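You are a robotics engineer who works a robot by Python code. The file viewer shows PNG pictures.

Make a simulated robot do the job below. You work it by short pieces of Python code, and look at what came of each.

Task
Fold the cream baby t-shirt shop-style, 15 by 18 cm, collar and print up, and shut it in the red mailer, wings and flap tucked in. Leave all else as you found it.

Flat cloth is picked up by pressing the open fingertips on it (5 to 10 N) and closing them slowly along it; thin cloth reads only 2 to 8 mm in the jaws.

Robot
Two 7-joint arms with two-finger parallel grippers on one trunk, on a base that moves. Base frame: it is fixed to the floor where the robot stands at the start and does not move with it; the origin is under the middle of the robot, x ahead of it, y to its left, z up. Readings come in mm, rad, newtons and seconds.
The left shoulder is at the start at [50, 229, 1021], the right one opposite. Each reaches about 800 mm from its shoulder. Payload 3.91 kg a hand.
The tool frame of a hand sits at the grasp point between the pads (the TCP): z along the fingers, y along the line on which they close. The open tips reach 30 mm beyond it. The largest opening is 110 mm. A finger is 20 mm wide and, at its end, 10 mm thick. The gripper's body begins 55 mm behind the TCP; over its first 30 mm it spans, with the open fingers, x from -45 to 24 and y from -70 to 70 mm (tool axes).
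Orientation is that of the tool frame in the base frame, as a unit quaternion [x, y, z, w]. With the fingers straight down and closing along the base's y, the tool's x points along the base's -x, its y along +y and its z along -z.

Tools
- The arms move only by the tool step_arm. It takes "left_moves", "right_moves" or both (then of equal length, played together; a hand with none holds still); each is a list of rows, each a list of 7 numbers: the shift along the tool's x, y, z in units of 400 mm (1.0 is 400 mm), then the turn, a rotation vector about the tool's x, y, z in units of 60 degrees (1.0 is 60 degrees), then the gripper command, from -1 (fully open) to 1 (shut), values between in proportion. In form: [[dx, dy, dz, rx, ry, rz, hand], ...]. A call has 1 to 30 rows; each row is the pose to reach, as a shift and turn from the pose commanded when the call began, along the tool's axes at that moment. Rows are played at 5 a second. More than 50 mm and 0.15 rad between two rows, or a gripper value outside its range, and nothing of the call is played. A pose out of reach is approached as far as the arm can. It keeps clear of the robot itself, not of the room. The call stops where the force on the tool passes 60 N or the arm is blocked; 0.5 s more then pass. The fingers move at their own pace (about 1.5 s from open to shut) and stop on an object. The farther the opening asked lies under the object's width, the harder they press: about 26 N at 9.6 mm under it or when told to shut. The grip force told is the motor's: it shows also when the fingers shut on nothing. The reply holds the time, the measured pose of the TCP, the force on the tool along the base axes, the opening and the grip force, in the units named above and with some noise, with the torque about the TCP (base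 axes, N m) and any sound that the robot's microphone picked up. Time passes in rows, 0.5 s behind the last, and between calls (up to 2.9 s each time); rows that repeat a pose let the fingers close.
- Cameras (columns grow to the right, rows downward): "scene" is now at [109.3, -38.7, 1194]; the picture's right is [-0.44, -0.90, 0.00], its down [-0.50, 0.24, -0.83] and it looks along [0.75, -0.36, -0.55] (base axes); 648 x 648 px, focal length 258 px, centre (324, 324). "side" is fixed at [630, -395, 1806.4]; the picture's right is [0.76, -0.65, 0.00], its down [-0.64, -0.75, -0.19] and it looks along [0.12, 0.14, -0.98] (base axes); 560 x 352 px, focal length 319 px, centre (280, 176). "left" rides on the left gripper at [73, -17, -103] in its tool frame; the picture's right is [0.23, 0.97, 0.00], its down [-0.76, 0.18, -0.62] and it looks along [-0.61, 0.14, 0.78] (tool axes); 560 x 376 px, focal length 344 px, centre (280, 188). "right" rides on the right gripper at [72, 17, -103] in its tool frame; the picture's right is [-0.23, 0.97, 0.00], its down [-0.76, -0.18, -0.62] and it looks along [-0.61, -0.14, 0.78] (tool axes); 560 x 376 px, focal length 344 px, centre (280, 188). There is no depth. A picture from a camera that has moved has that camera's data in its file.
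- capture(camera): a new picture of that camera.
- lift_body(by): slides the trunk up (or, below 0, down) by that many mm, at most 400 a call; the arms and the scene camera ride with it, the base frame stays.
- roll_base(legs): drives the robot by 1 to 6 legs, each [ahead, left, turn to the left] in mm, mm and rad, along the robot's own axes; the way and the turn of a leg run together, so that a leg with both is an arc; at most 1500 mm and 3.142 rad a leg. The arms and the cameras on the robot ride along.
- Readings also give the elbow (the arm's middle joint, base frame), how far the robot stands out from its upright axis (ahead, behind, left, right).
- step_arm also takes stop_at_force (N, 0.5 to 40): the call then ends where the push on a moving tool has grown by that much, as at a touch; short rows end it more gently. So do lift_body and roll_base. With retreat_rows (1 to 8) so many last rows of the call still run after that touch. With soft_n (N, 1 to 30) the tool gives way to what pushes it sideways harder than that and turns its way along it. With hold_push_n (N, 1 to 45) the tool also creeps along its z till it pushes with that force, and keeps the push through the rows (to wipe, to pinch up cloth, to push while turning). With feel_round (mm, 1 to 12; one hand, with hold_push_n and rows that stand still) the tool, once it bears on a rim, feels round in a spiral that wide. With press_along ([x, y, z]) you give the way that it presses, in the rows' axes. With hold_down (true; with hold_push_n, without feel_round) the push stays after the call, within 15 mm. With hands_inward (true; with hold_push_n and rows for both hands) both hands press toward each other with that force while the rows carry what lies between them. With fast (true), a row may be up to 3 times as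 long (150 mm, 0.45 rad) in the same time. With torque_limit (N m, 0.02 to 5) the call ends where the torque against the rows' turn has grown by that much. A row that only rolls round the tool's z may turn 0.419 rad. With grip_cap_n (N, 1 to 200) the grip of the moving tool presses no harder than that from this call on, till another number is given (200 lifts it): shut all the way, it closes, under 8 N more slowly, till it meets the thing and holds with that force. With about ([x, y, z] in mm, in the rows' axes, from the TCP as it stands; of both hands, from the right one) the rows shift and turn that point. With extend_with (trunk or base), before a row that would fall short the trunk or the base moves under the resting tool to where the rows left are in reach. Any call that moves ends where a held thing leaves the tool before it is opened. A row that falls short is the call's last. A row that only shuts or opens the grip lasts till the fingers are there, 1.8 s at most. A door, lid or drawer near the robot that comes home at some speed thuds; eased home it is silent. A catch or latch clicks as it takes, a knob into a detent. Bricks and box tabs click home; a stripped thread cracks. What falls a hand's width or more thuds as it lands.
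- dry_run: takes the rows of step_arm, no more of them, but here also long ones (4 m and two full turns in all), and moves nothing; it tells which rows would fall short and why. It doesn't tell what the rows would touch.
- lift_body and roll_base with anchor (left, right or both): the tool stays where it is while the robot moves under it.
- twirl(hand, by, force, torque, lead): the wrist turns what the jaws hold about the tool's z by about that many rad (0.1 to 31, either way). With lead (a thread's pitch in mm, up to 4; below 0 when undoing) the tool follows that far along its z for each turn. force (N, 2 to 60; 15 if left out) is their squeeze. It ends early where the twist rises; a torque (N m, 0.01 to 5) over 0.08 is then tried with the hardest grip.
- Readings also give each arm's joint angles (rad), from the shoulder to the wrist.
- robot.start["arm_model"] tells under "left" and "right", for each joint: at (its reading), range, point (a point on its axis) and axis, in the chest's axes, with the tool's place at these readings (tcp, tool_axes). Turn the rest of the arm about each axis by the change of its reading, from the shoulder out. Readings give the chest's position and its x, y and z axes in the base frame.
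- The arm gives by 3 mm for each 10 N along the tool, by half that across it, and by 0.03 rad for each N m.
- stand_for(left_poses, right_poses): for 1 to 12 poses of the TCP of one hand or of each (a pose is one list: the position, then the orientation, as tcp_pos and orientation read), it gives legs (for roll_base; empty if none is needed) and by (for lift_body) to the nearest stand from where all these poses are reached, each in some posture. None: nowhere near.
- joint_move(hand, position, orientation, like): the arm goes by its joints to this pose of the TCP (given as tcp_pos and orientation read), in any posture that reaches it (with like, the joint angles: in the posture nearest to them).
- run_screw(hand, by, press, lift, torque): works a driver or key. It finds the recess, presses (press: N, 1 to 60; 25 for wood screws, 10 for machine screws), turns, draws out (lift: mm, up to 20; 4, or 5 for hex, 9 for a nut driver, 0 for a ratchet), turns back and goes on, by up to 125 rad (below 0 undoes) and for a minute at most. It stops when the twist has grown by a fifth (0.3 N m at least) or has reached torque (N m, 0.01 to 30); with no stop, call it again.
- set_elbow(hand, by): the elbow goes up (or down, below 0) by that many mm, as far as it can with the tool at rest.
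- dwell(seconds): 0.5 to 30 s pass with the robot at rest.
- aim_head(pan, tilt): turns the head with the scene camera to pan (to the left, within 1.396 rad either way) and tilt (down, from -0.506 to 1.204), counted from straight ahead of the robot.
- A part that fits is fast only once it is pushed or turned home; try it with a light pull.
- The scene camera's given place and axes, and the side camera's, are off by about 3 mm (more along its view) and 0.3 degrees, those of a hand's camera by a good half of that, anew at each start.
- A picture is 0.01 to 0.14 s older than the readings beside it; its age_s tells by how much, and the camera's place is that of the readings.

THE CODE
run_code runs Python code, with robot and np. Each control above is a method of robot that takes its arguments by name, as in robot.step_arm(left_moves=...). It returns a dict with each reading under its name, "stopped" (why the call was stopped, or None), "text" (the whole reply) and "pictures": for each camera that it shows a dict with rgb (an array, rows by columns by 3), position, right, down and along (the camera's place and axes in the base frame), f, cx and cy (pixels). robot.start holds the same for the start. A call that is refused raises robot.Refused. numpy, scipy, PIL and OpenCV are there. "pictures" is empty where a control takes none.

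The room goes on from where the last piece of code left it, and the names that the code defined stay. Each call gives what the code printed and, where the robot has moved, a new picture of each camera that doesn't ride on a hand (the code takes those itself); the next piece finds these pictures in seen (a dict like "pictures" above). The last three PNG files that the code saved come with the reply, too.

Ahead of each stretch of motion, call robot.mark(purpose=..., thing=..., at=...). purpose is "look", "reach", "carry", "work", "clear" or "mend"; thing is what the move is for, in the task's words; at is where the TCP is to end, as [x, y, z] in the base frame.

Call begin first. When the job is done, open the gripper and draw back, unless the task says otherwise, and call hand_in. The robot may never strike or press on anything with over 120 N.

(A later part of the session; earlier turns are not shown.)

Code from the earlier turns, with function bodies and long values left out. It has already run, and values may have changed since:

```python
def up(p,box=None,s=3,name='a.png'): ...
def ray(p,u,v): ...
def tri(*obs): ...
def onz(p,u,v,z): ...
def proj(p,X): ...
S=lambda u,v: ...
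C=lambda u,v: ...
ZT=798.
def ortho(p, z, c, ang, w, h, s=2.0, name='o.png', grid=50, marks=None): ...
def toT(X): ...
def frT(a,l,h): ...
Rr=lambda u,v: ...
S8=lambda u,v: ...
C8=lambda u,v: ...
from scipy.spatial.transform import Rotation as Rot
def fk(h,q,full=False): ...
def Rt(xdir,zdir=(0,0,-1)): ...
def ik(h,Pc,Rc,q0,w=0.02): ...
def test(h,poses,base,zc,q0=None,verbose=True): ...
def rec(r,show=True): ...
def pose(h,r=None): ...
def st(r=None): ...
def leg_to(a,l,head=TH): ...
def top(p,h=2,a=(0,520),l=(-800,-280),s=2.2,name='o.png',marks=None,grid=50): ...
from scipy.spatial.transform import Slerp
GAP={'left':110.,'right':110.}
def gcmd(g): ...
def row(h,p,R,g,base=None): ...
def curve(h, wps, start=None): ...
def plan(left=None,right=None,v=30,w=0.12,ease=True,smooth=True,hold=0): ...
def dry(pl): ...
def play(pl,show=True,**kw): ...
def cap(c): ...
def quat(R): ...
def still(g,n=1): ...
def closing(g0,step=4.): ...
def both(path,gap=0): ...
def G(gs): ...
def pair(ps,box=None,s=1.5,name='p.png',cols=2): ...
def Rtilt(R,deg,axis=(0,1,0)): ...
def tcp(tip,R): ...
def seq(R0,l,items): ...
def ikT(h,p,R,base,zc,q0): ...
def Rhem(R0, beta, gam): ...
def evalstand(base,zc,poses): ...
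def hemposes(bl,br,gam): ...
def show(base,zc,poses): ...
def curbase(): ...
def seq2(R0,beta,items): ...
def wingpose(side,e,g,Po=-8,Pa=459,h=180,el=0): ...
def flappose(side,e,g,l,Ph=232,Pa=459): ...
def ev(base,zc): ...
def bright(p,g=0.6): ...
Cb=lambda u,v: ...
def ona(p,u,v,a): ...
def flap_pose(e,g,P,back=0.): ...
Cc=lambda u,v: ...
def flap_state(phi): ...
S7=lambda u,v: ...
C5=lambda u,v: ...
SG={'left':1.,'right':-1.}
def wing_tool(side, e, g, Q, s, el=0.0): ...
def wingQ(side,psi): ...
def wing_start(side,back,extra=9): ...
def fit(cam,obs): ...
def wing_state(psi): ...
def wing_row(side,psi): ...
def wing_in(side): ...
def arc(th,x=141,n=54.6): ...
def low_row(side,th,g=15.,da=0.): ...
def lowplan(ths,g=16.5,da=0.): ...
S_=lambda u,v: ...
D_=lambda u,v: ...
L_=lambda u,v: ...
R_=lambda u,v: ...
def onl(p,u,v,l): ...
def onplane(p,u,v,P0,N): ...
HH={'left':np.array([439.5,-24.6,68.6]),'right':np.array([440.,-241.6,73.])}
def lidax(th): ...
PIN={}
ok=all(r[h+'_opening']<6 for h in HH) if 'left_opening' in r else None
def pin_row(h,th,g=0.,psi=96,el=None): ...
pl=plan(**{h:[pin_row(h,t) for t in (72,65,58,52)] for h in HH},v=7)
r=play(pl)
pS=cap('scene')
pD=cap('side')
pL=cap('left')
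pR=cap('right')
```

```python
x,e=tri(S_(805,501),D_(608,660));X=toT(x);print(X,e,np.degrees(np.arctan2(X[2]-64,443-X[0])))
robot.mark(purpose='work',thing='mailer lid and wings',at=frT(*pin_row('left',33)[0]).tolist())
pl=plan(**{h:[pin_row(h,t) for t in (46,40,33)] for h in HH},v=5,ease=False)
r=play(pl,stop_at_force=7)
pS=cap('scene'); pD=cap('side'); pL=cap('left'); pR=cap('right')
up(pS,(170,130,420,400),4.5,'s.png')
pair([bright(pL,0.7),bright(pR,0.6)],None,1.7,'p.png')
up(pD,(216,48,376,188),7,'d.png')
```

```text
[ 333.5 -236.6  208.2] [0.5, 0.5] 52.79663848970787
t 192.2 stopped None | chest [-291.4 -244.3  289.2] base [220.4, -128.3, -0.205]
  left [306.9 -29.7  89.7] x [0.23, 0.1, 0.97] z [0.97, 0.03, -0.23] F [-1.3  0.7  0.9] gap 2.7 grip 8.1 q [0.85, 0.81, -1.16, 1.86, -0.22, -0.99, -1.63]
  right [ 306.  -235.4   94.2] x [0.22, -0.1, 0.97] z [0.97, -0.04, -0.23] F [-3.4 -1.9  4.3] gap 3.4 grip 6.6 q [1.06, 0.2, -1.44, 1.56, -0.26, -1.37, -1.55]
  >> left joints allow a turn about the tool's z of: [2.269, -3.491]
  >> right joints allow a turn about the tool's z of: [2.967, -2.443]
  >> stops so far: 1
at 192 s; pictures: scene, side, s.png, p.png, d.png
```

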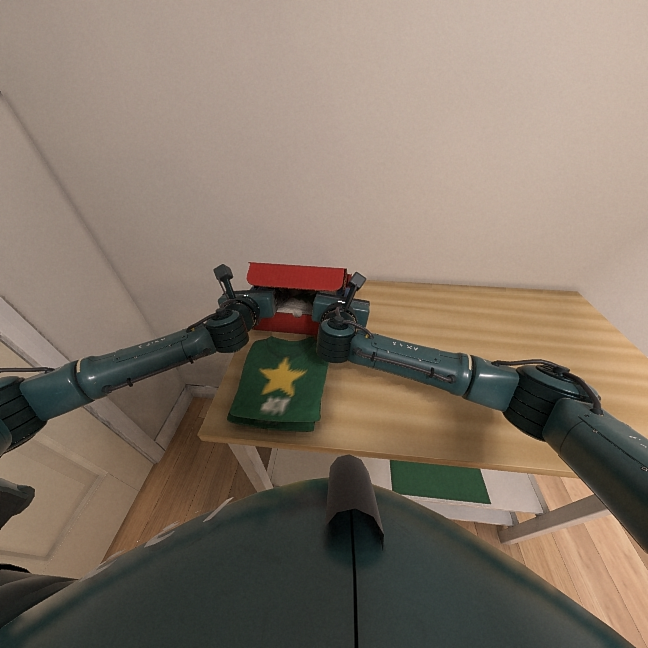

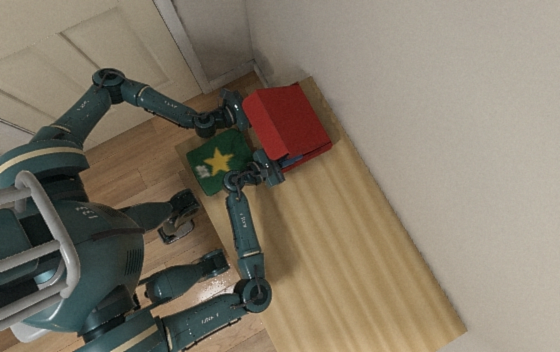

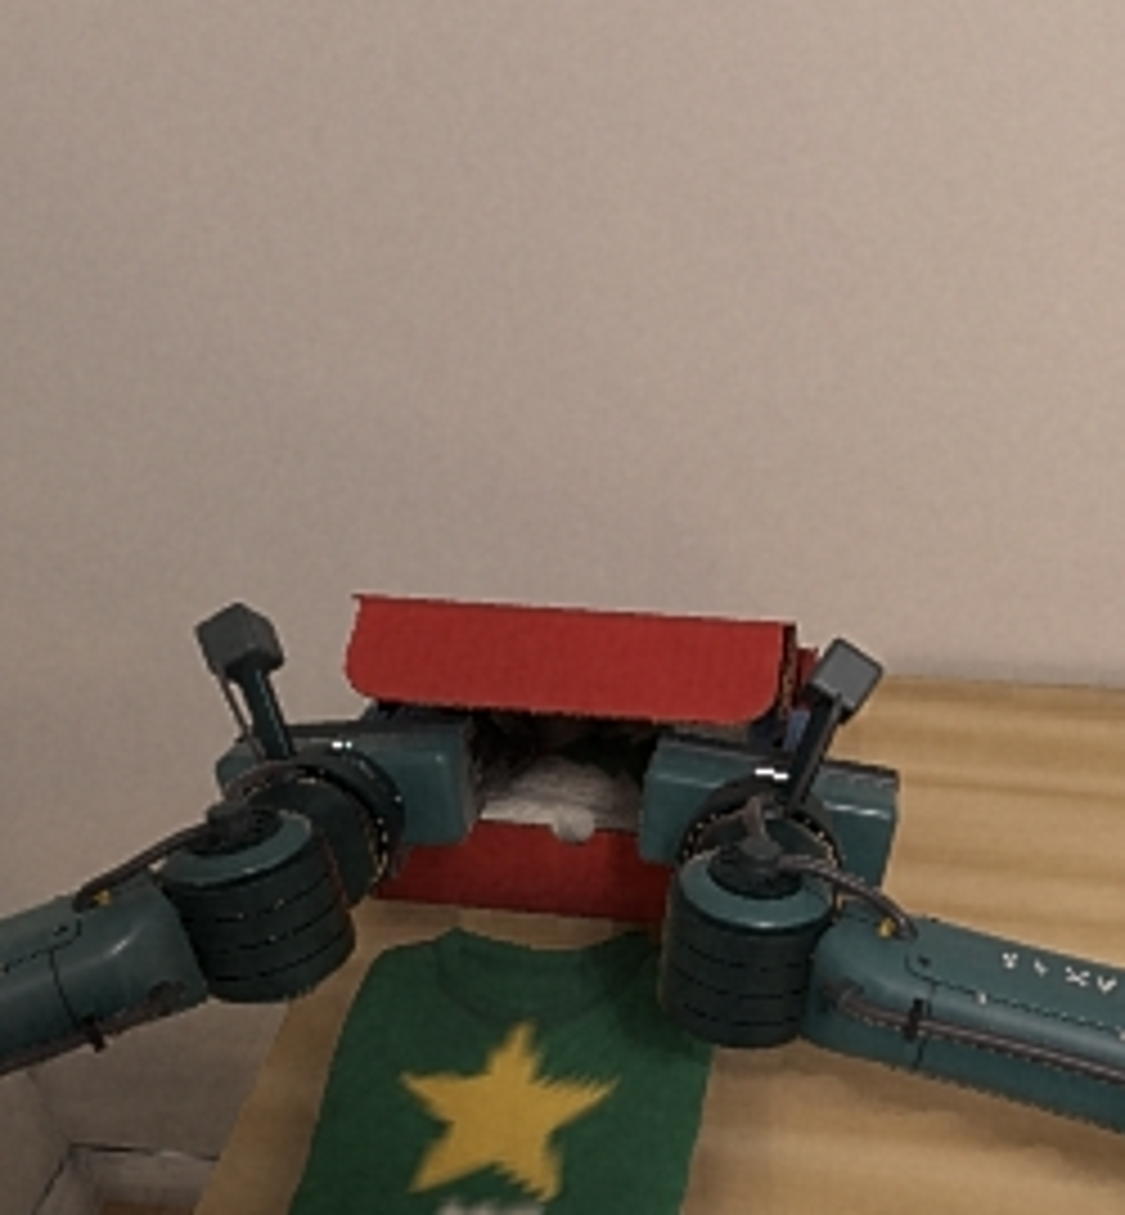

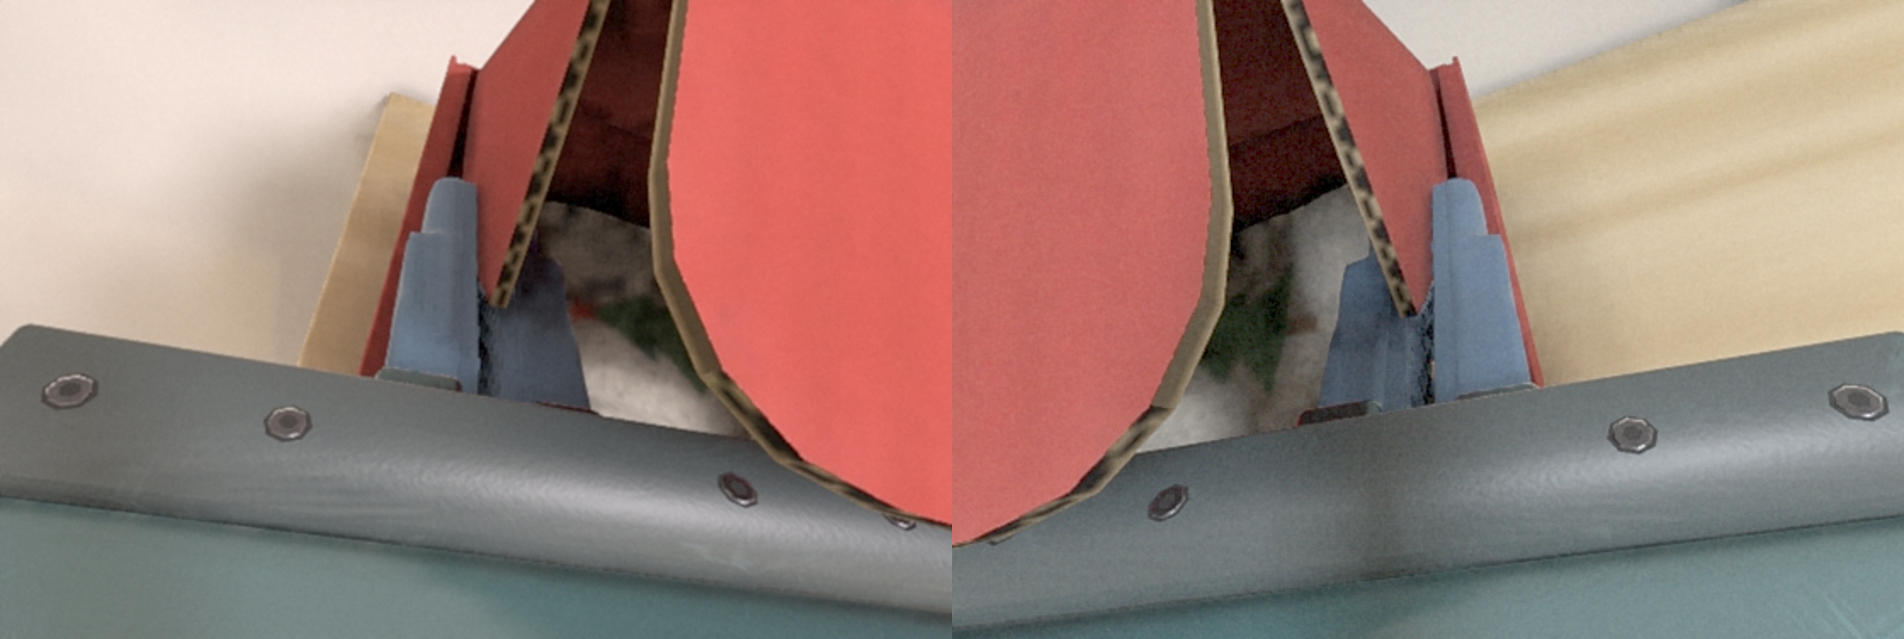

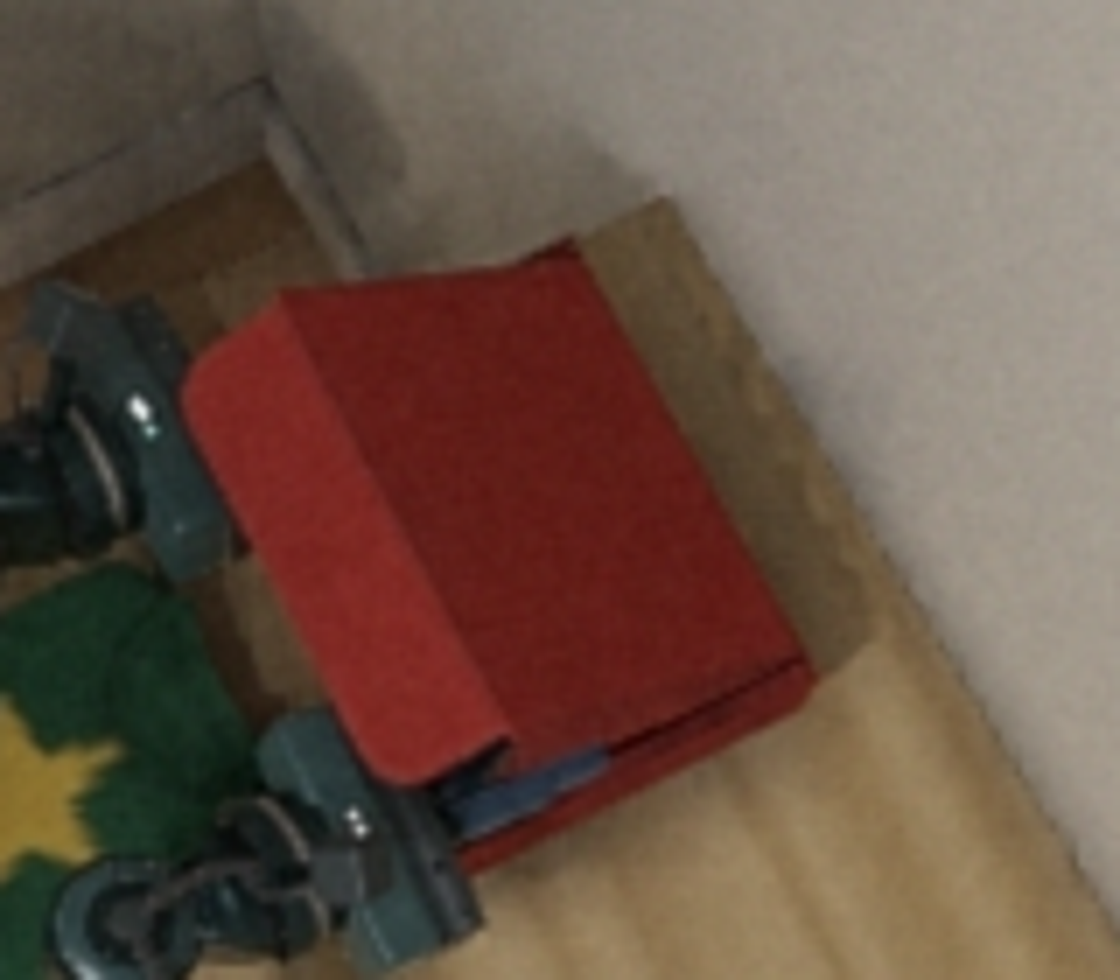

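```python
x,e=tri(S_(795,624),D_(511,740));X=toT(x);print(X,e,np.degrees(np.arctan2(X[2]-64,443-X[0])))
x,e=tri(S_(357,597),D_(282,292));X=toT(x);print(X,e,np.degrees(np.arctan2(X[2]-64,445-X[0])))
print('hinge',toT(onz(*D_(802,655),ZT+64)),toT(onz(*D_(580,256),ZT+64)))
print('front',toT(onz(*S_(385,897),ZT)),toT(onz(*S_(660,918),ZT)))
def Rp(p,yaw=0):
    p=np.radians(p);R=Rt((np.sin(p),0,np.cos(p)),(np.cos(p),0,-np.sin(p)));return Rtilt(R,yaw,(0,0,1))
def W(tip,R,g): return (tcp(tip,R),R,g)
p0,R0=pose('left');t0=p0+30*R0[:,2];print(t0)
HLv=np.array([435.5,-129.,66.5])
def top_row(th,x=60,pitch=68,g=46,dn=0):
    d,n=lidax(th);R=Rp(pitch);c=HLv+x*d-(1+dn)*n
    return W(c+10*R[:,0],R,g)
tt=top_row(33.5,dn=10)
wp=[W(t0-35*R0[:,2],R0,18),W(t0-66*R0[:,2]+[0,2,0],R0,18),W((260,8,135),Rp(26),18),W((283,-3,192),Rp(48),22),W((345,-88,178),Rp(66),40),tt]
plL=plan(left=wp,v=24,w=0.11)
plL['left']=[(p0,R0,18.)]*2+plL['left']
dry(plL)
for p,R,g in plL['left']: print((p+30*R[:,2]).round(0),round(np.degrees(np.arcsin(-R[2,2]))),round(g))
```

```text
[ 293.3 -236.6  167. ] [1.1, 1.1] 34.517109667780645
[302.6 -26.  163.5] [1.8, 1.8] 34.92979391685215
hinge [ 439.7 -243.    64. ] [446.3 -31.4  64. ]
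front [263.3 -19.6   0. ] [ 262.3 -173.3    0. ]
[336.1 -28.8  82.7]
dry: 22 rows; every row is in reach
[336. -29.  83.] 13 18
[336. -29.  83.] 13 18
[328. -29.  85.] 13 4
[313. -30.  88.] 13 12
[289. -30.  93.] 13 18
[271. -28.  99.] 14 18
[264. -12. 112.] 19 18
[261.   6. 129.] 24 18
[260.   8. 146.] 30 19
[266.   5. 167.] 36 20
[274.   2. 185.] 42 21
[283.  -3. 192.] 48 22
[293. -13. 190.] 52 26
[306. -31. 188.] 55 29
[320. -53. 185.] 59 33
[334. -74. 181.] 63 37
[347. -90. 177.] 66 40
[ 360. -102.  169.] 67 42
[ 374. -112.  154.] 67 43
[ 387. -121.  135.] 67 44
[ 396. -127.  120.] 68 45
[ 401. -129.  113.] 68 46
at 192 s; pictures: scene, side
```

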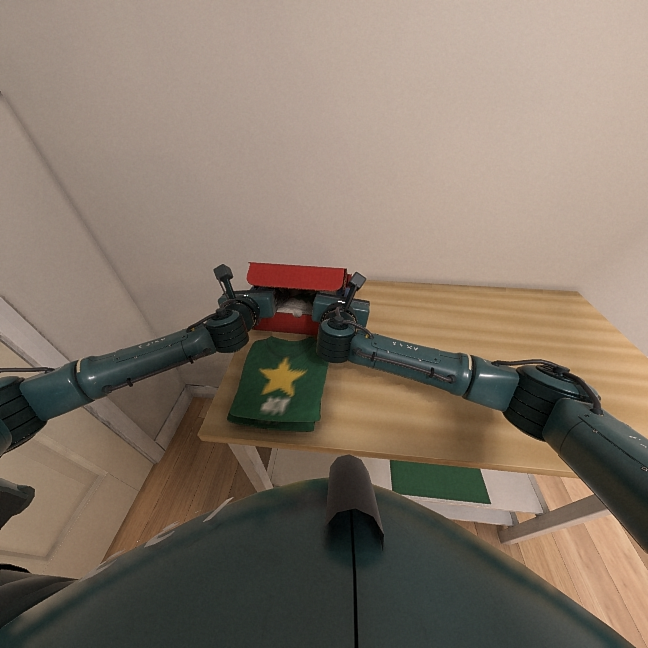

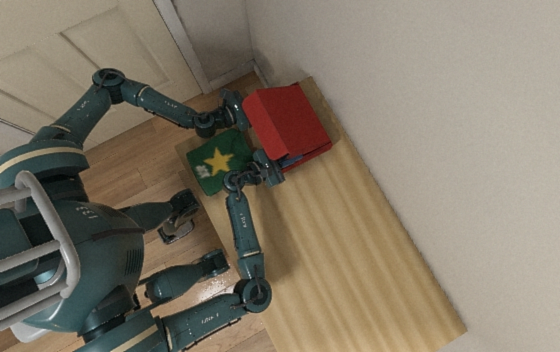

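```python
GAP['left']=18.
tt=top_row(34.7,dn=9);wp[-1]=tt
plL=plan(left=wp,v=24,w=0.11)
rowsL=still(18,2)+[row('left',*x) for x in plL['left']]
robot.mark(purpose='reach',thing='mailer lid',at=frT(*top_row(34.7)[0]).tolist())
r=rec(robot.step_arm(left_moves=rowsL,right_moves=still(0,len(rowsL)),grip_cap_n=20));GAP['left']=46.
pS=cap('scene'); pD=cap('side'); pL=cap('left'); pR=cap('right')
up(pS,(170,130,420,400),4.5,'s.png')
pair([bright(pL,0.7),bright(pR,0.6)],None,1.7,'p.png')
up(pD,(216,48,376,188),7,'d.png')
```

```text
t 197.2 stopped None | chest [-291.1 -244.2  289.3] base [220.4, -128.3, -0.205]
  left [ 390.7 -128.9  139.9] x [0.93, 0.0, 0.37] z [0.37, 0.0, -0.93] F [ 0.4 -0.1 -0.1] gap 46.0 grip 0.0 q [1.46, 0.18, -1.17, 0.83, 1.01, -1.46, -2.55]
  right [ 306.4 -235.2   93.7] x [0.22, -0.1, 0.97] z [0.97, -0.04, -0.23] F [-2.6 -1.5  4. ] gap 2.3 grip 26.0 q [1.06, 0.2, -1.44, 1.56, -0.26, -1.37, -1.54]
  >> left joints allow a turn about the tool's z of: [0.349, -5.934]
  >> right joints allow a turn about the tool's z of: [2.967, -2.443]
  >> stops so far: 1
at 197 s; pictures: scene, side, s.png, p.png, d.png
```

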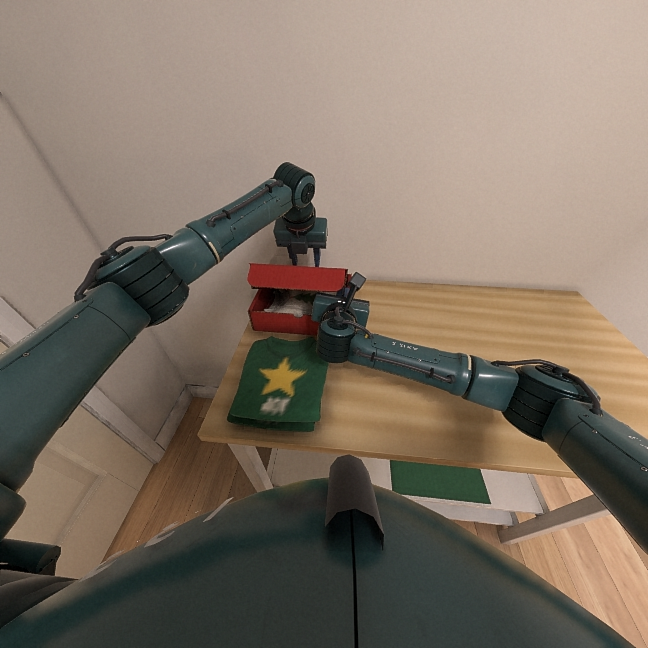

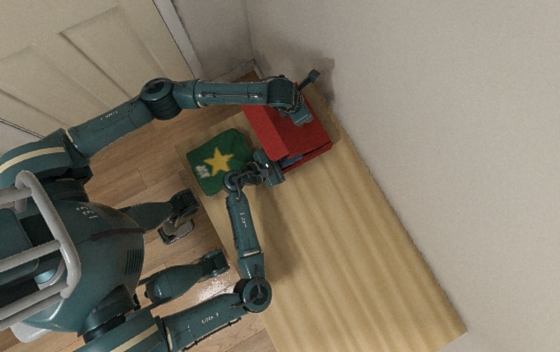

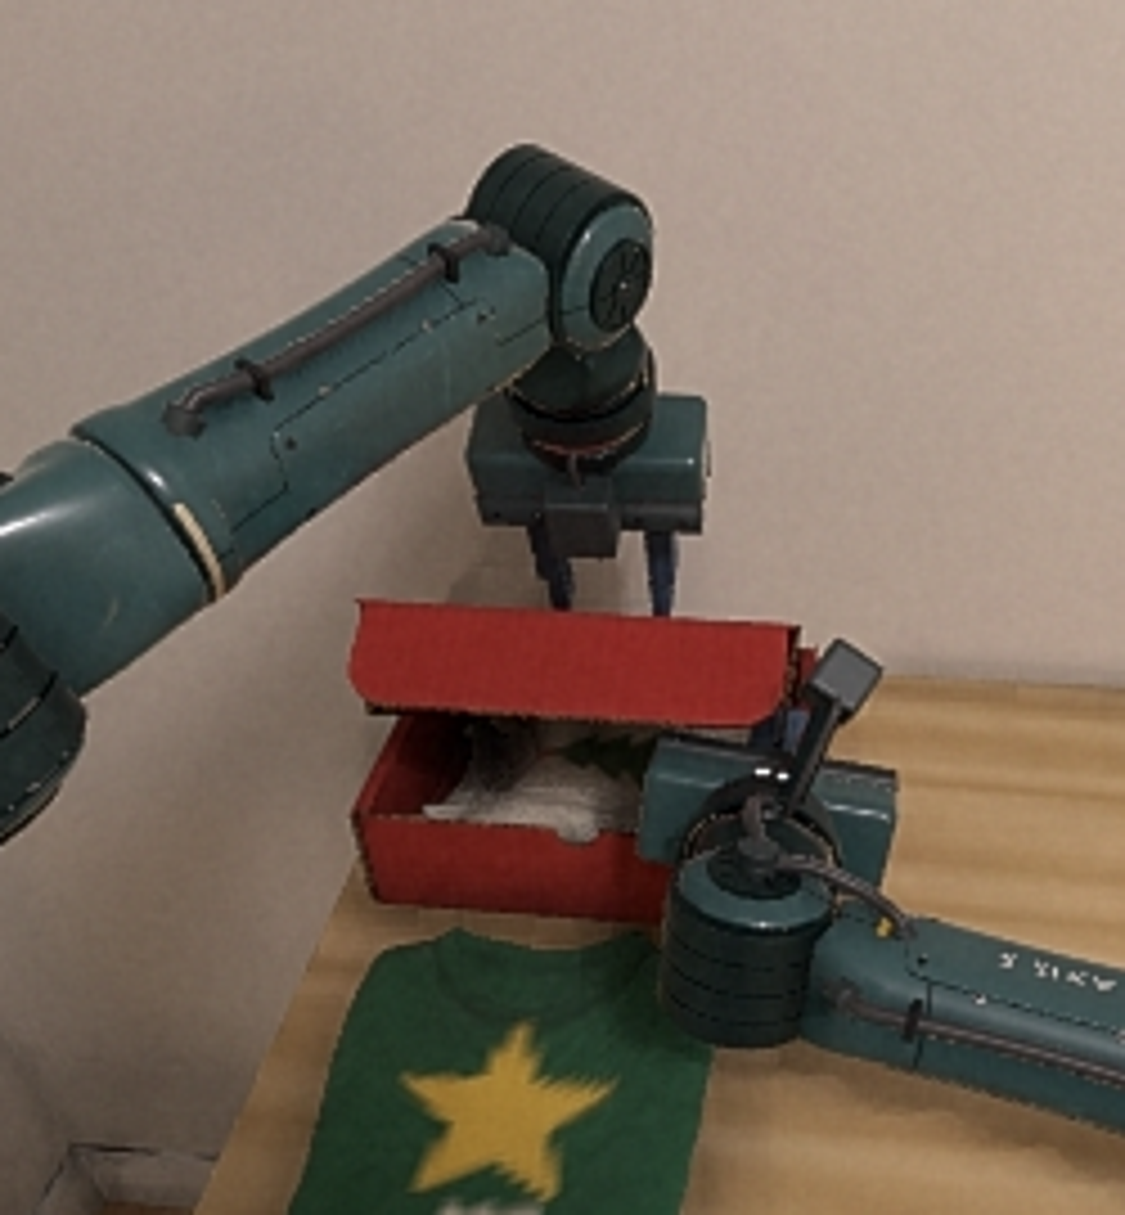

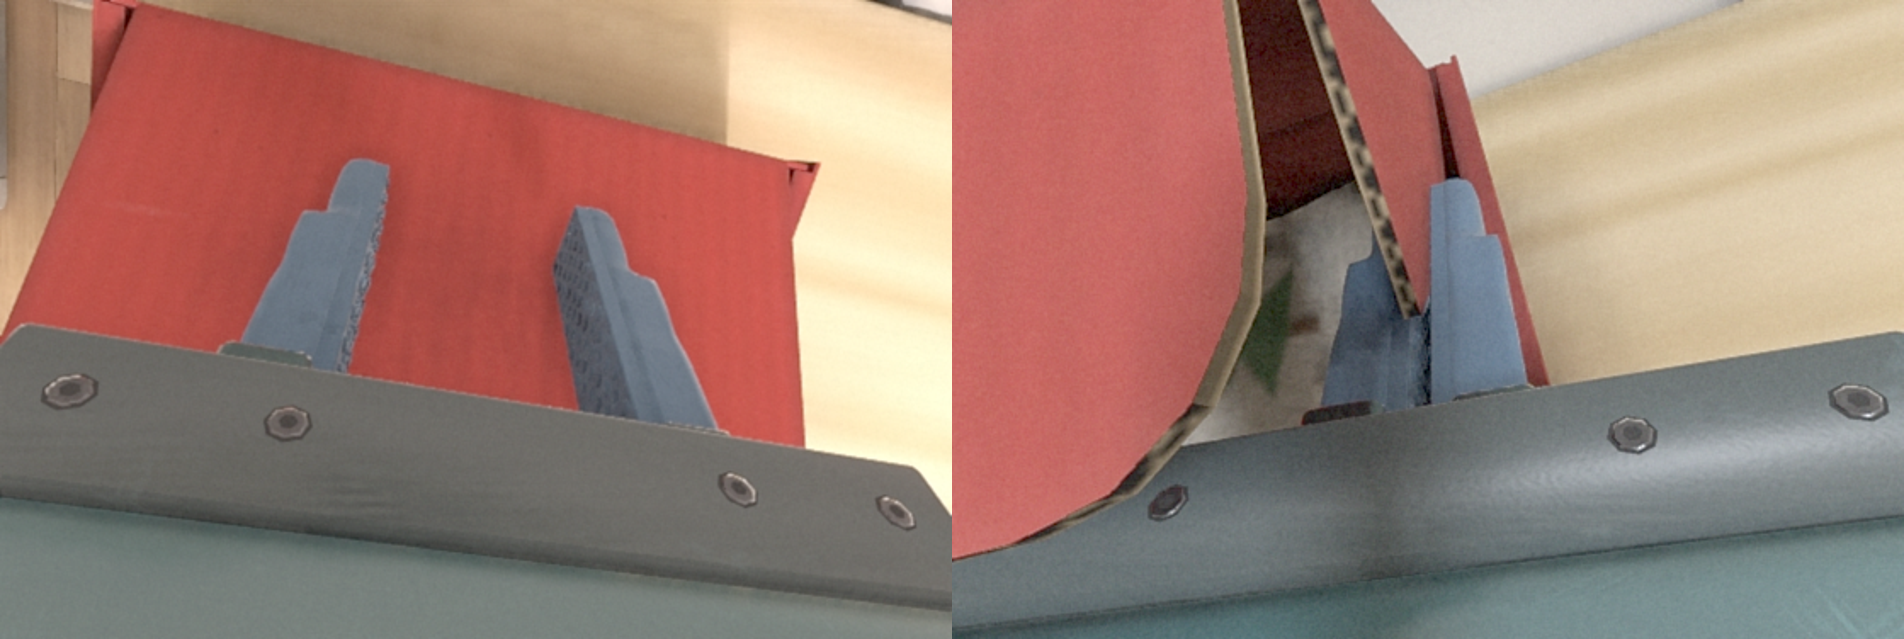

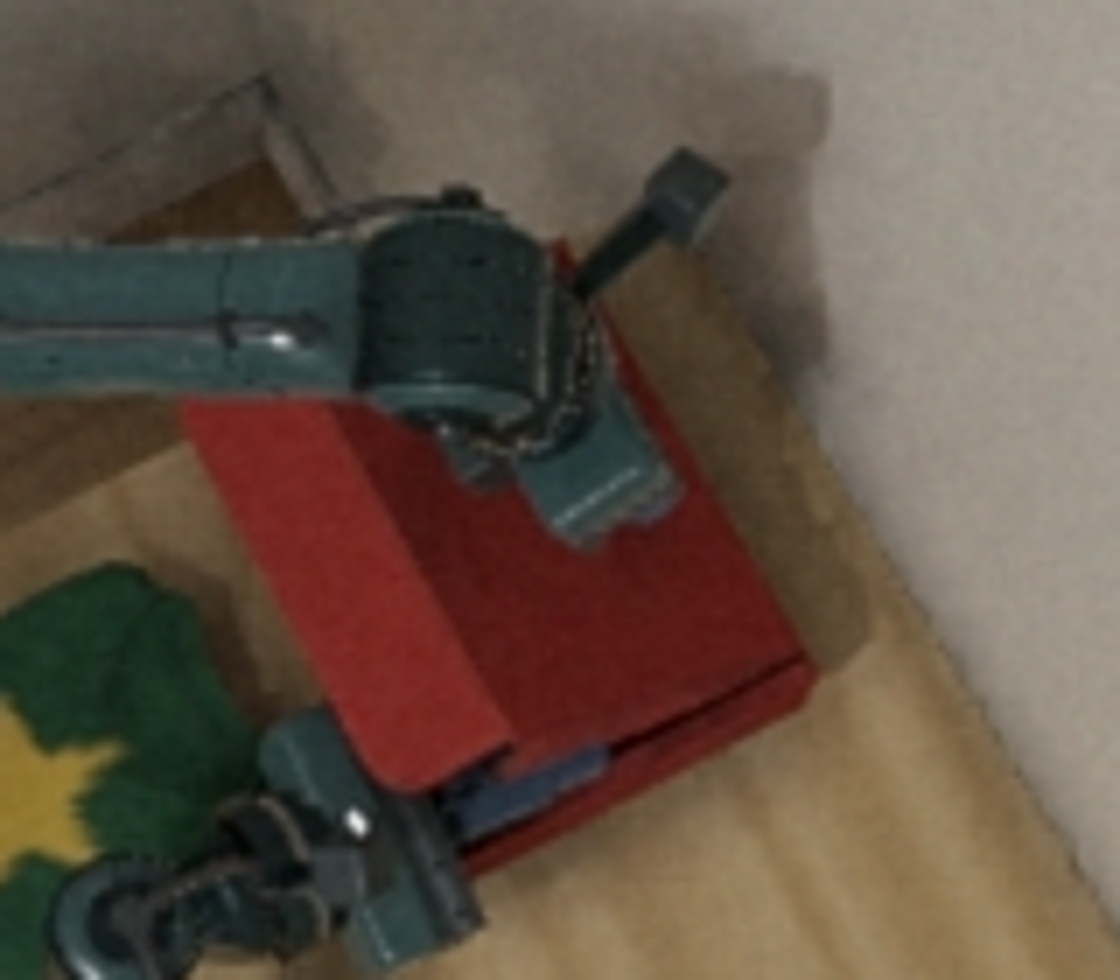

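```python
for hh in (66.5,):
    A_=toT(onz(*L_(136,8),ZT+hh));B_=toT(onz(*L_(792,163),ZT+hh));print(A_,B_,np.linalg.norm(A_-B_))
    A2=toT(onz(*L_(93,0),ZT+hh));B2=toT(onz(*L_(820,164),ZT+hh));print(A2,B2,np.linalg.norm(A2-B2))
p0,R0=pose('left');d,n=lidax(34.3)
rows=[row('left',p0+n*s,R0,46) for s in (4,7,9,10.5,12,13.5,15,16.5)]
r=rec(robot.step_arm(left_moves=rows,stop_at_force=2.5))
p1,R1=pose('left');print('moved',(p1-p0)@n)
```

```text
[436.7 -23.1  66.5] [ 438.5 -234.9   66.5] 211.82753781308506
[436.  -11.4  66.5] [ 440.4 -244.9   66.5] 233.49982608802588
t 198.7 stopped stopped in row 4 (left hand): the force on the tool changed by as much as was asked; the commanded pose now lies on the row's line, as far along as the tool got | chest [-291.  -244.3  289.2] base [220.4, -128.3, -0.205]
  left [ 386.3 -128.7  133.9] x [0.93, 0.0, 0.37] z [0.37, 0.0, -0.93] F [ 0.3 -0.  -0.1] gap 46.0 grip 0.0 q [1.44, 0.19, -1.17, 0.88, 1.01, -1.46, -2.53]
  right [ 306.1 -235.4   93.8] x [0.22, -0.1, 0.97] z [0.97, -0.04, -0.23] F [-2.2 -1.8  1.5] gap 2.3 grip 26.4 q [1.06, 0.2, -1.44, 1.56, -0.26, -1.37, -1.54]
  >> left joints allow a turn about the tool's z of: [0.524, -6.109]
  >> stops so far: 1
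  >> stopped in row 4 (left hand): the force on the tool changed by as much as was asked; the commanded pose now lies on the row's line, as far along as the tool got
moved 7.455733234230076
at 199 s; pictures: scene, side
```

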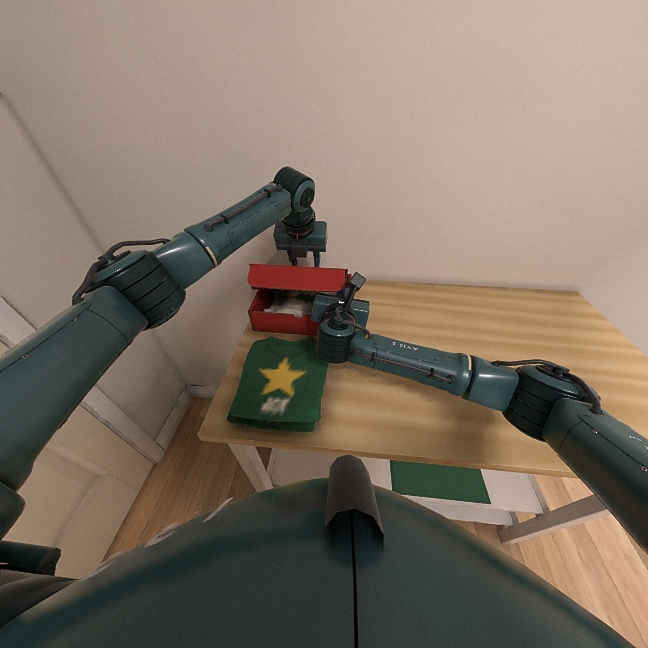

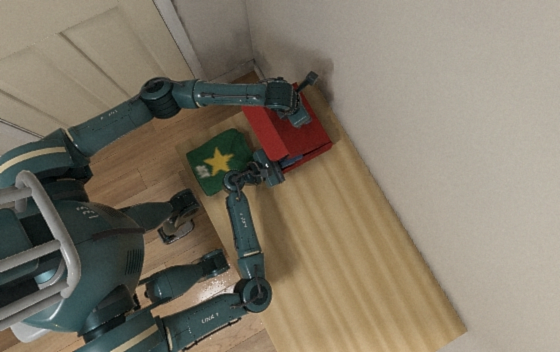

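```python
pc0,RLc=pose('left');CL0=pc0+30*RLc[:,2]-10*RLc[:,0];HLv=np.array([437.6,CL0[1],67.5]);TH0=33.7
def lhold(th,dn=1.6,g=46,da=0.):
    c=HLv+Rot.from_rotvec([0,np.radians(th-TH0),0]).as_matrix()@(CL0-HLv)+dn*lidax(th)[1]+[da,0,0]
    return W(c+10*RLc[:,0],RLc,g)
print(CL0,lhold(33.7,0)[0],lhold(22)[0])
pr0,RR0=pose('right');t0=pr0+30*RR0[:,2];print(t0)
GAP['right']=18.
wr=[W(t0-35*RR0[:,2],RR0,18),W(t0-75*RR0[:,2],RR0,18),W((222,-215,113),Rp(20),10),W((207,-172,122),Rp(38),0),W((214,-137,127),Rp(50),0)]
wl=[lhold(33.5),lhold(32.5),lhold(30),lhold(25),lhold(22)]
pl=plan(left=wl,right=wr,v=20,w=0.1)
pl['left']=[lhold(33.7,0.8),lhold(33.7,1.6)]+[(p,R,g) for p,R,g in pl['left']]
pl['right']=[(pr0,RR0,18.)]*2+pl['right']
# keep the left press from easing off in the first rows
for i in range(2,5): pl['left'][i]=lhold(33.7-0.1*(i-1))
dry(pl)
for (p,R,g),(q,Q,_) in zip(pl['right'],pl['left']): print((p+30*R[:,2]).round(0),round(np.degrees(np.arcsin(-R[2,2]))),round(g),q.round(1))
```

```text
[ 388.2 -128.7  102.3] [ 386.3 -128.7  133.9] [ 379.7 -128.7  121.7]
[ 335.3 -236.5   87. ]
dry: 16 rows; every row is in reach
[ 335. -237.   87.] 13 18 [ 385.9 -128.7  133.2]
[ 335. -237.   87.] 13 18 [ 385.4 -128.7  132.6]
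[ 329. -236.   88.] 13 18 [ 385.4 -128.7  132.5]
[ 316. -236.   91.] 13 18 [ 385.3 -128.7  132.4]
[ 298. -235.   96.] 13 18 [ 385.2 -128.7  132.3]
[ 280. -235.  100.] 13 18 [ 385.  -128.7  131.9]
[ 262. -234.  104.] 13 18 [ 384.7 -128.7  131.5]
[ 243. -228.  108.] 16 15 [ 384.2 -128.7  130.7]
[ 226. -219.  111.] 19 11 [ 383.6 -128.7  129.7]
[ 218. -209.  115.] 23 8 [ 383.  -128.7  128.5]
[ 213. -197.  117.] 28 5 [ 382.2 -128.7  127.2]
[ 209. -183.  120.] 34 2 [ 381.5 -128.7  125.7]
[ 207. -169.  122.] 39 0 [ 380.8 -128.7  124.3]
[ 209. -154.  125.] 44 0 [ 380.2 -128.7  123. ]
[ 212. -143.  126.] 48 0 [ 379.9 -128.7  122.1]
[ 214. -137.  127.] 50 0 [ 379.7 -128.7  121.7]
at 199 s; pictures: scene, side
```

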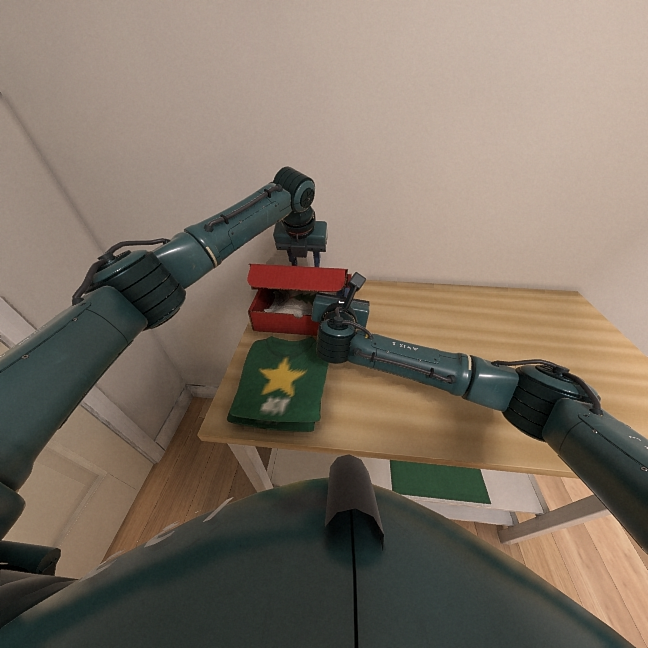

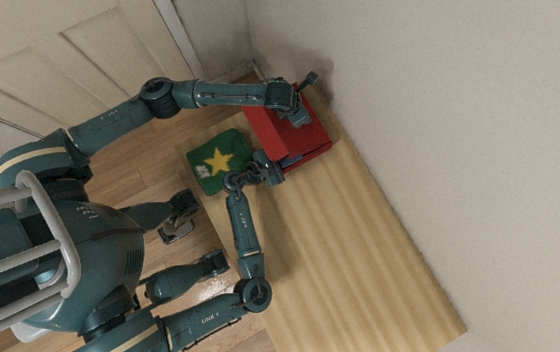

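```python
robot.mark(purpose='reach',thing='mailer flap',at=frT(*wr[-1][0]).tolist())
r=play(pl)
pS=cap('scene'); pD=cap('side'); pL=cap('left'); pR=cap('right')
up(pS,(170,130,420,400),4.5,'s.png')
pair([bright(pL,0.9),bright(pR,0.8)],None,1.7,'p.png')
up(pD,(216,48,376,188),7,'d.png')
```

```text
t 202.6 stopped None | chest [-290.9 -244.4  289.2] base [220.4, -128.3, -0.205]
  left [ 380.9 -129.2  121.9] x [0.93, 0.0, 0.37] z [0.37, 0.0, -0.93] F [ 1.  -0.1  1.1] gap 46.0 grip 0.0 q [1.41, 0.22, -1.17, 0.93, 1.0, -1.45, -2.5]
  right [ 195.5 -136.9  149.8] x [0.77, -0.0, 0.64] z [0.64, -0.0, -0.77] F [-1.5 -0.9  0.7] gap 0.0 grip 4.7 q [1.13, -0.16, -1.12, 1.57, 0.35, -1.88, -1.93]
  >> left joints allow a turn about the tool's z of: [0.524, -2.793]
  >> right joints allow a turn about the tool's z of: [1.396, -0.524]
  >> stops so far: 1
at 203 s; pictures: scene, side, s.png, p.png, d.png
```

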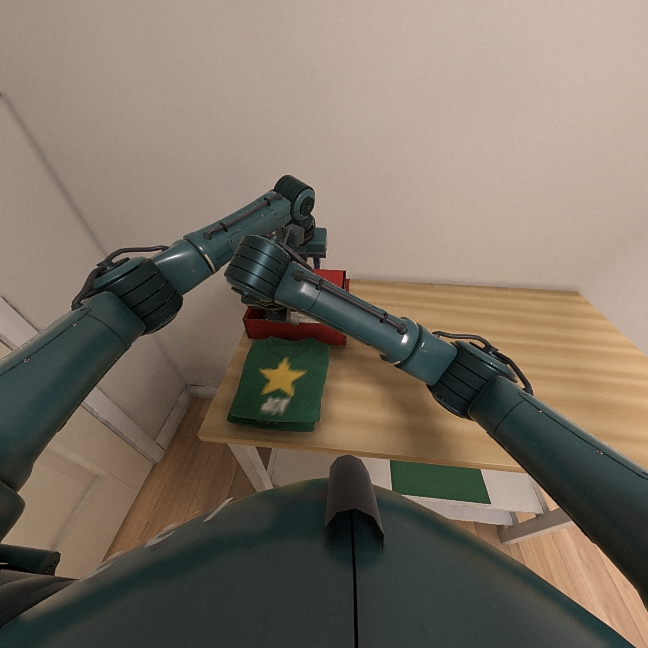

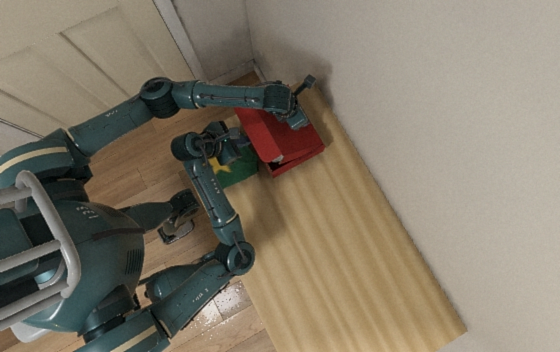

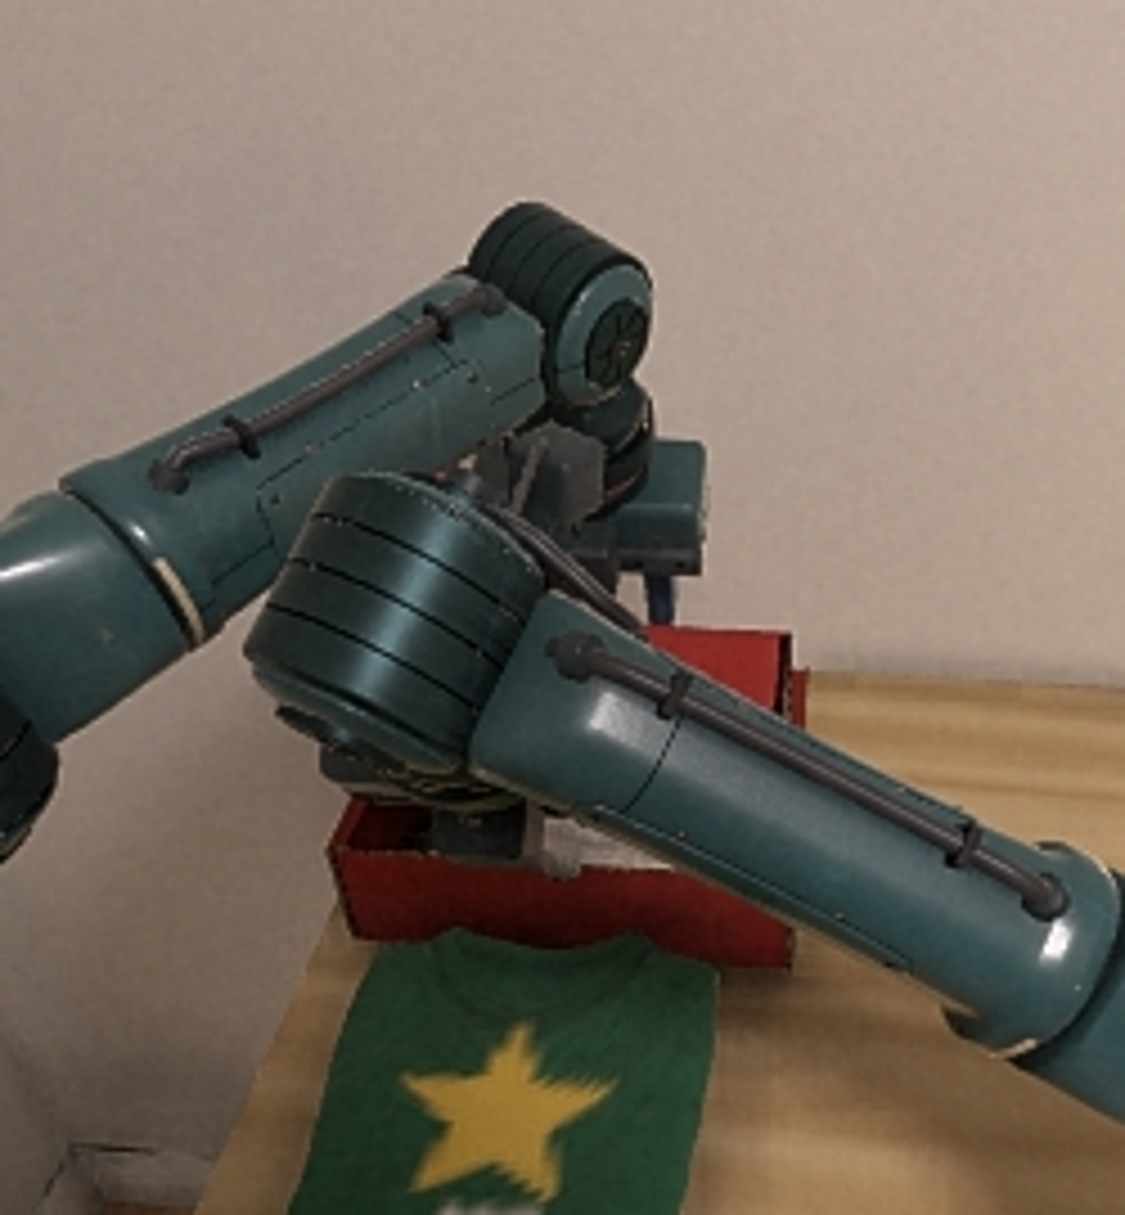

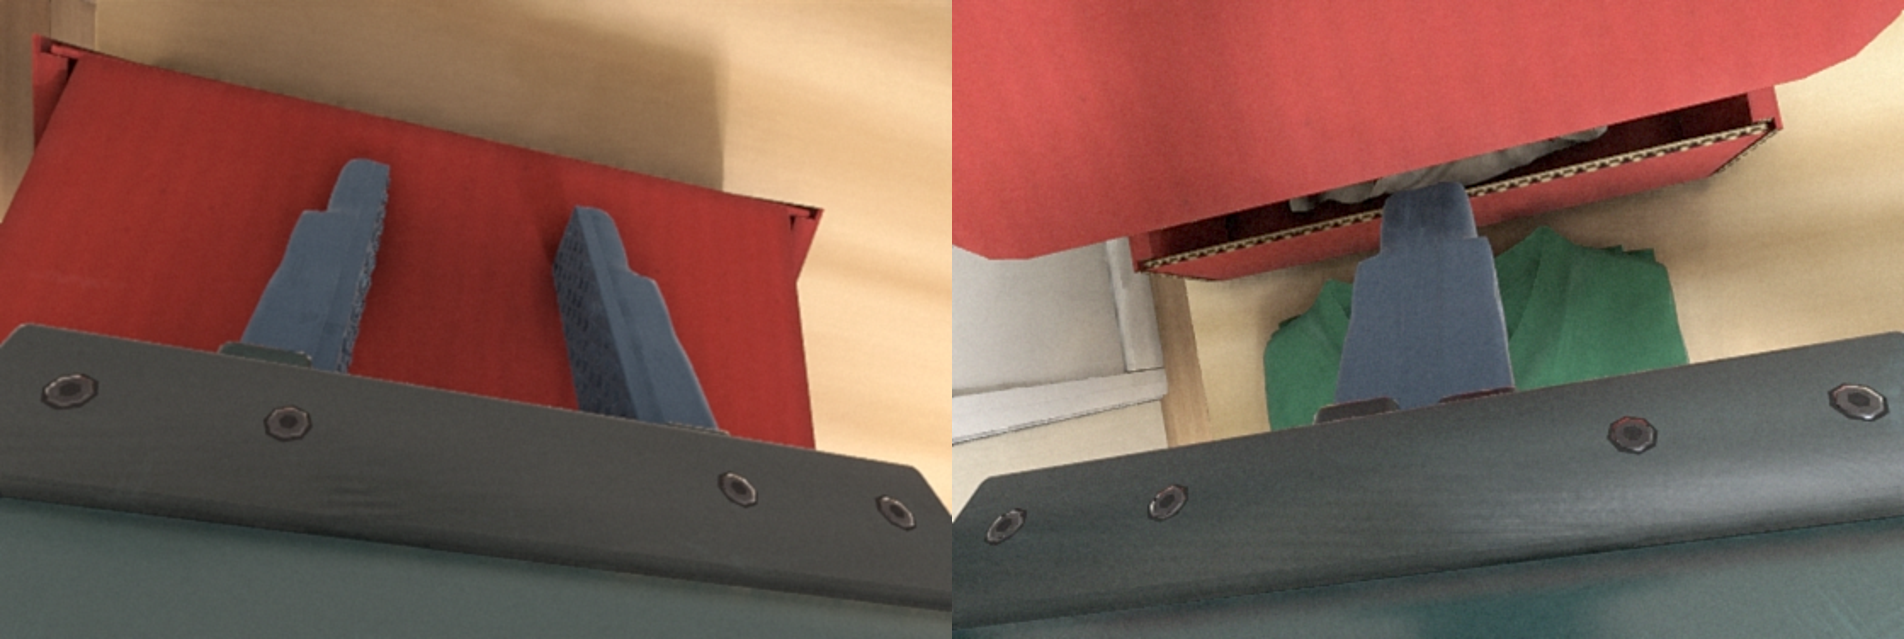

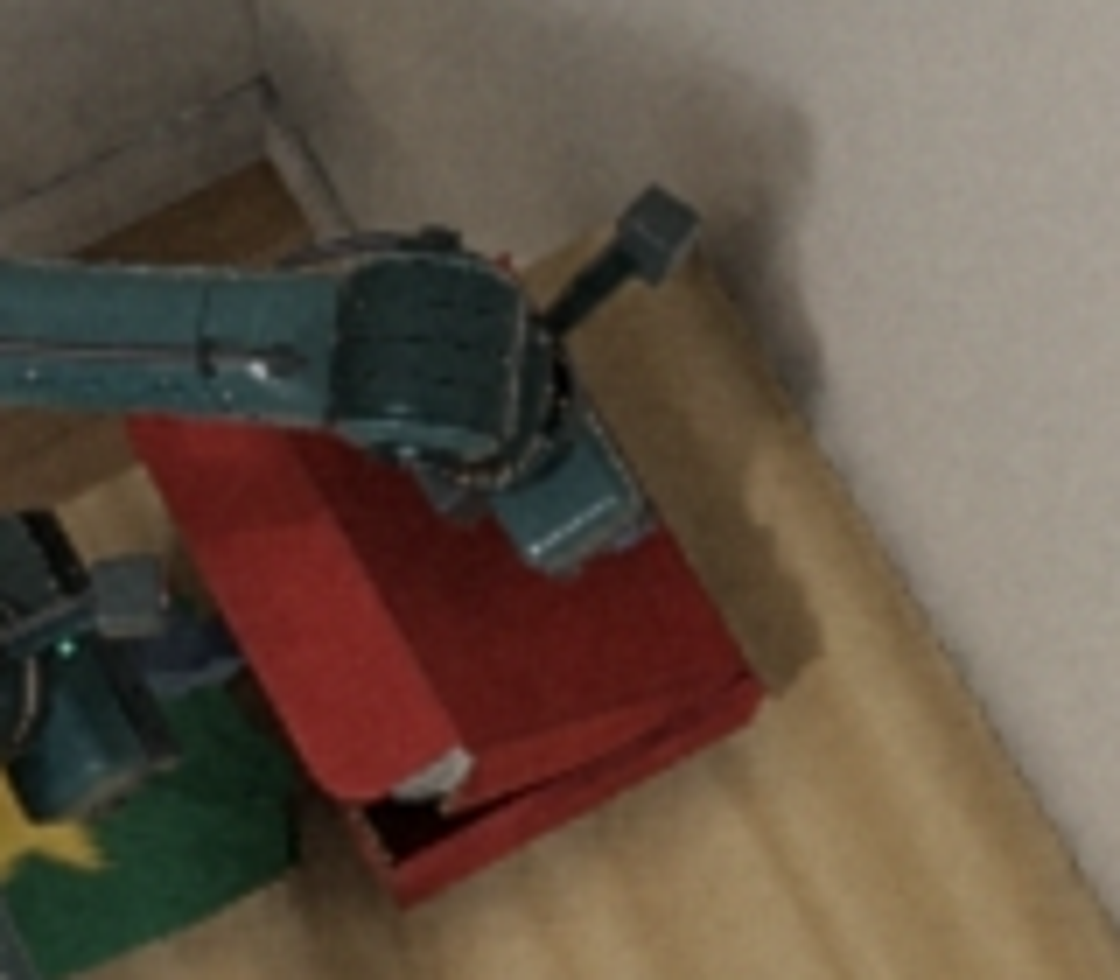

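```python
print('front bottom',toT(onz(*S_(352,937),ZT)),toT(onz(*S_(790,968),ZT)))
print('back right top (side)',toT(onz(*D_(762,683),ZT+64)),'front right top',toT(onz(*D_(397,872),ZT+64)))
x,e=tri(S_(791,634),D_(462,747));X=toT(x);print('lid corner',X,e,np.degrees(np.arctan2(X[2]-64,420-X[0])))
print('hinge L frame',toT(onz(*L_(78,59),ZT+66.5)),toT(onz(*L_(795,207),ZT+66.5)))
for hh in (66,69,72):
    A_=toT(onz(*R_(1135,271),ZT+hh));B_=toT(onz(*R_(1782,127),ZT+hh));print('rim R frame',A_,B_,np.linalg.norm(A_-B_))
print('bottom',toT(onz(*R_(1220,280),ZT+5)),toT(onz(*R_(1712,176),ZT+5)))
for hh in (140,145,150,155):
    A_=toT(onz(*R_(1030,259),ZT+hh));B_=toT(onz(*R_(1803,78),ZT+hh));print('flap tip',A_,B_,np.linalg.norm(A_-B_))
print('flap tip side',[toT(onz(*D_(*q),ZT+143)).round(1) for q in [(130,430),(320,785)]])
print('green',toT(onz(*R_(1545,227),ZT+35)),toT(onz(*R_(1650,250),ZT+15)))
print(toT(pR['position']))
up(bright(pR,0.6),(100,0,560,200),4,'r.png');up(bright(pD,0.6),(250,125,340,185),13,'d.png')
```

```text
front bottom [231.5 -11.3   0. ] [ 232.6 -245.1    0. ]
back right top (side) [ 417.9 -245.6   64. ] front right top [ 237.1 -243.3   64. ]
lid corner [ 274.  -233.4  173.8] [0.8, 0.8] 36.93478418736899
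hinge L frame [409.3 -17.6  66.5] [ 414.6 -230.1   66.5]
rim R frame [230.1 -13.   66. ] [ 232.7 -251.4   66. ] 238.36126696296802
rim R frame [229.5 -15.   69. ] [ 232. -250.   69.] 234.92996273605382
rim R frame [228.8 -17.1  72. ] [ 231.3 -248.5   72. ] 231.49865850913972
bottom [230.5 -16.1   5. ] [ 232.2 -248.6    5. ]
flap tip [222.5 -34.2 140. ] [ 224.8 -222.5  140. ] 188.2582558165914
flap tip [221.  -38.7 145. ] [ 223.3 -219.9  145. ] 181.25460046627177
flap tip [219.6 -43.1 150. ] [ 221.7 -217.3  150. ] 174.2509451159522
flap tip [218.2 -47.5 155. ] [ 220.2 -214.8  155. ] 167.2472897656326
flap tip side [array([222.8, -42.4, 143. ]), array([ 221. , -212.2,  143. ])]
green [ 220.2 -172.3   35. ] [ 204.7 -215.1   15. ]
[ 184.1 -153.3  274.4]
at 203 s; pictures: r.png, d.png
```

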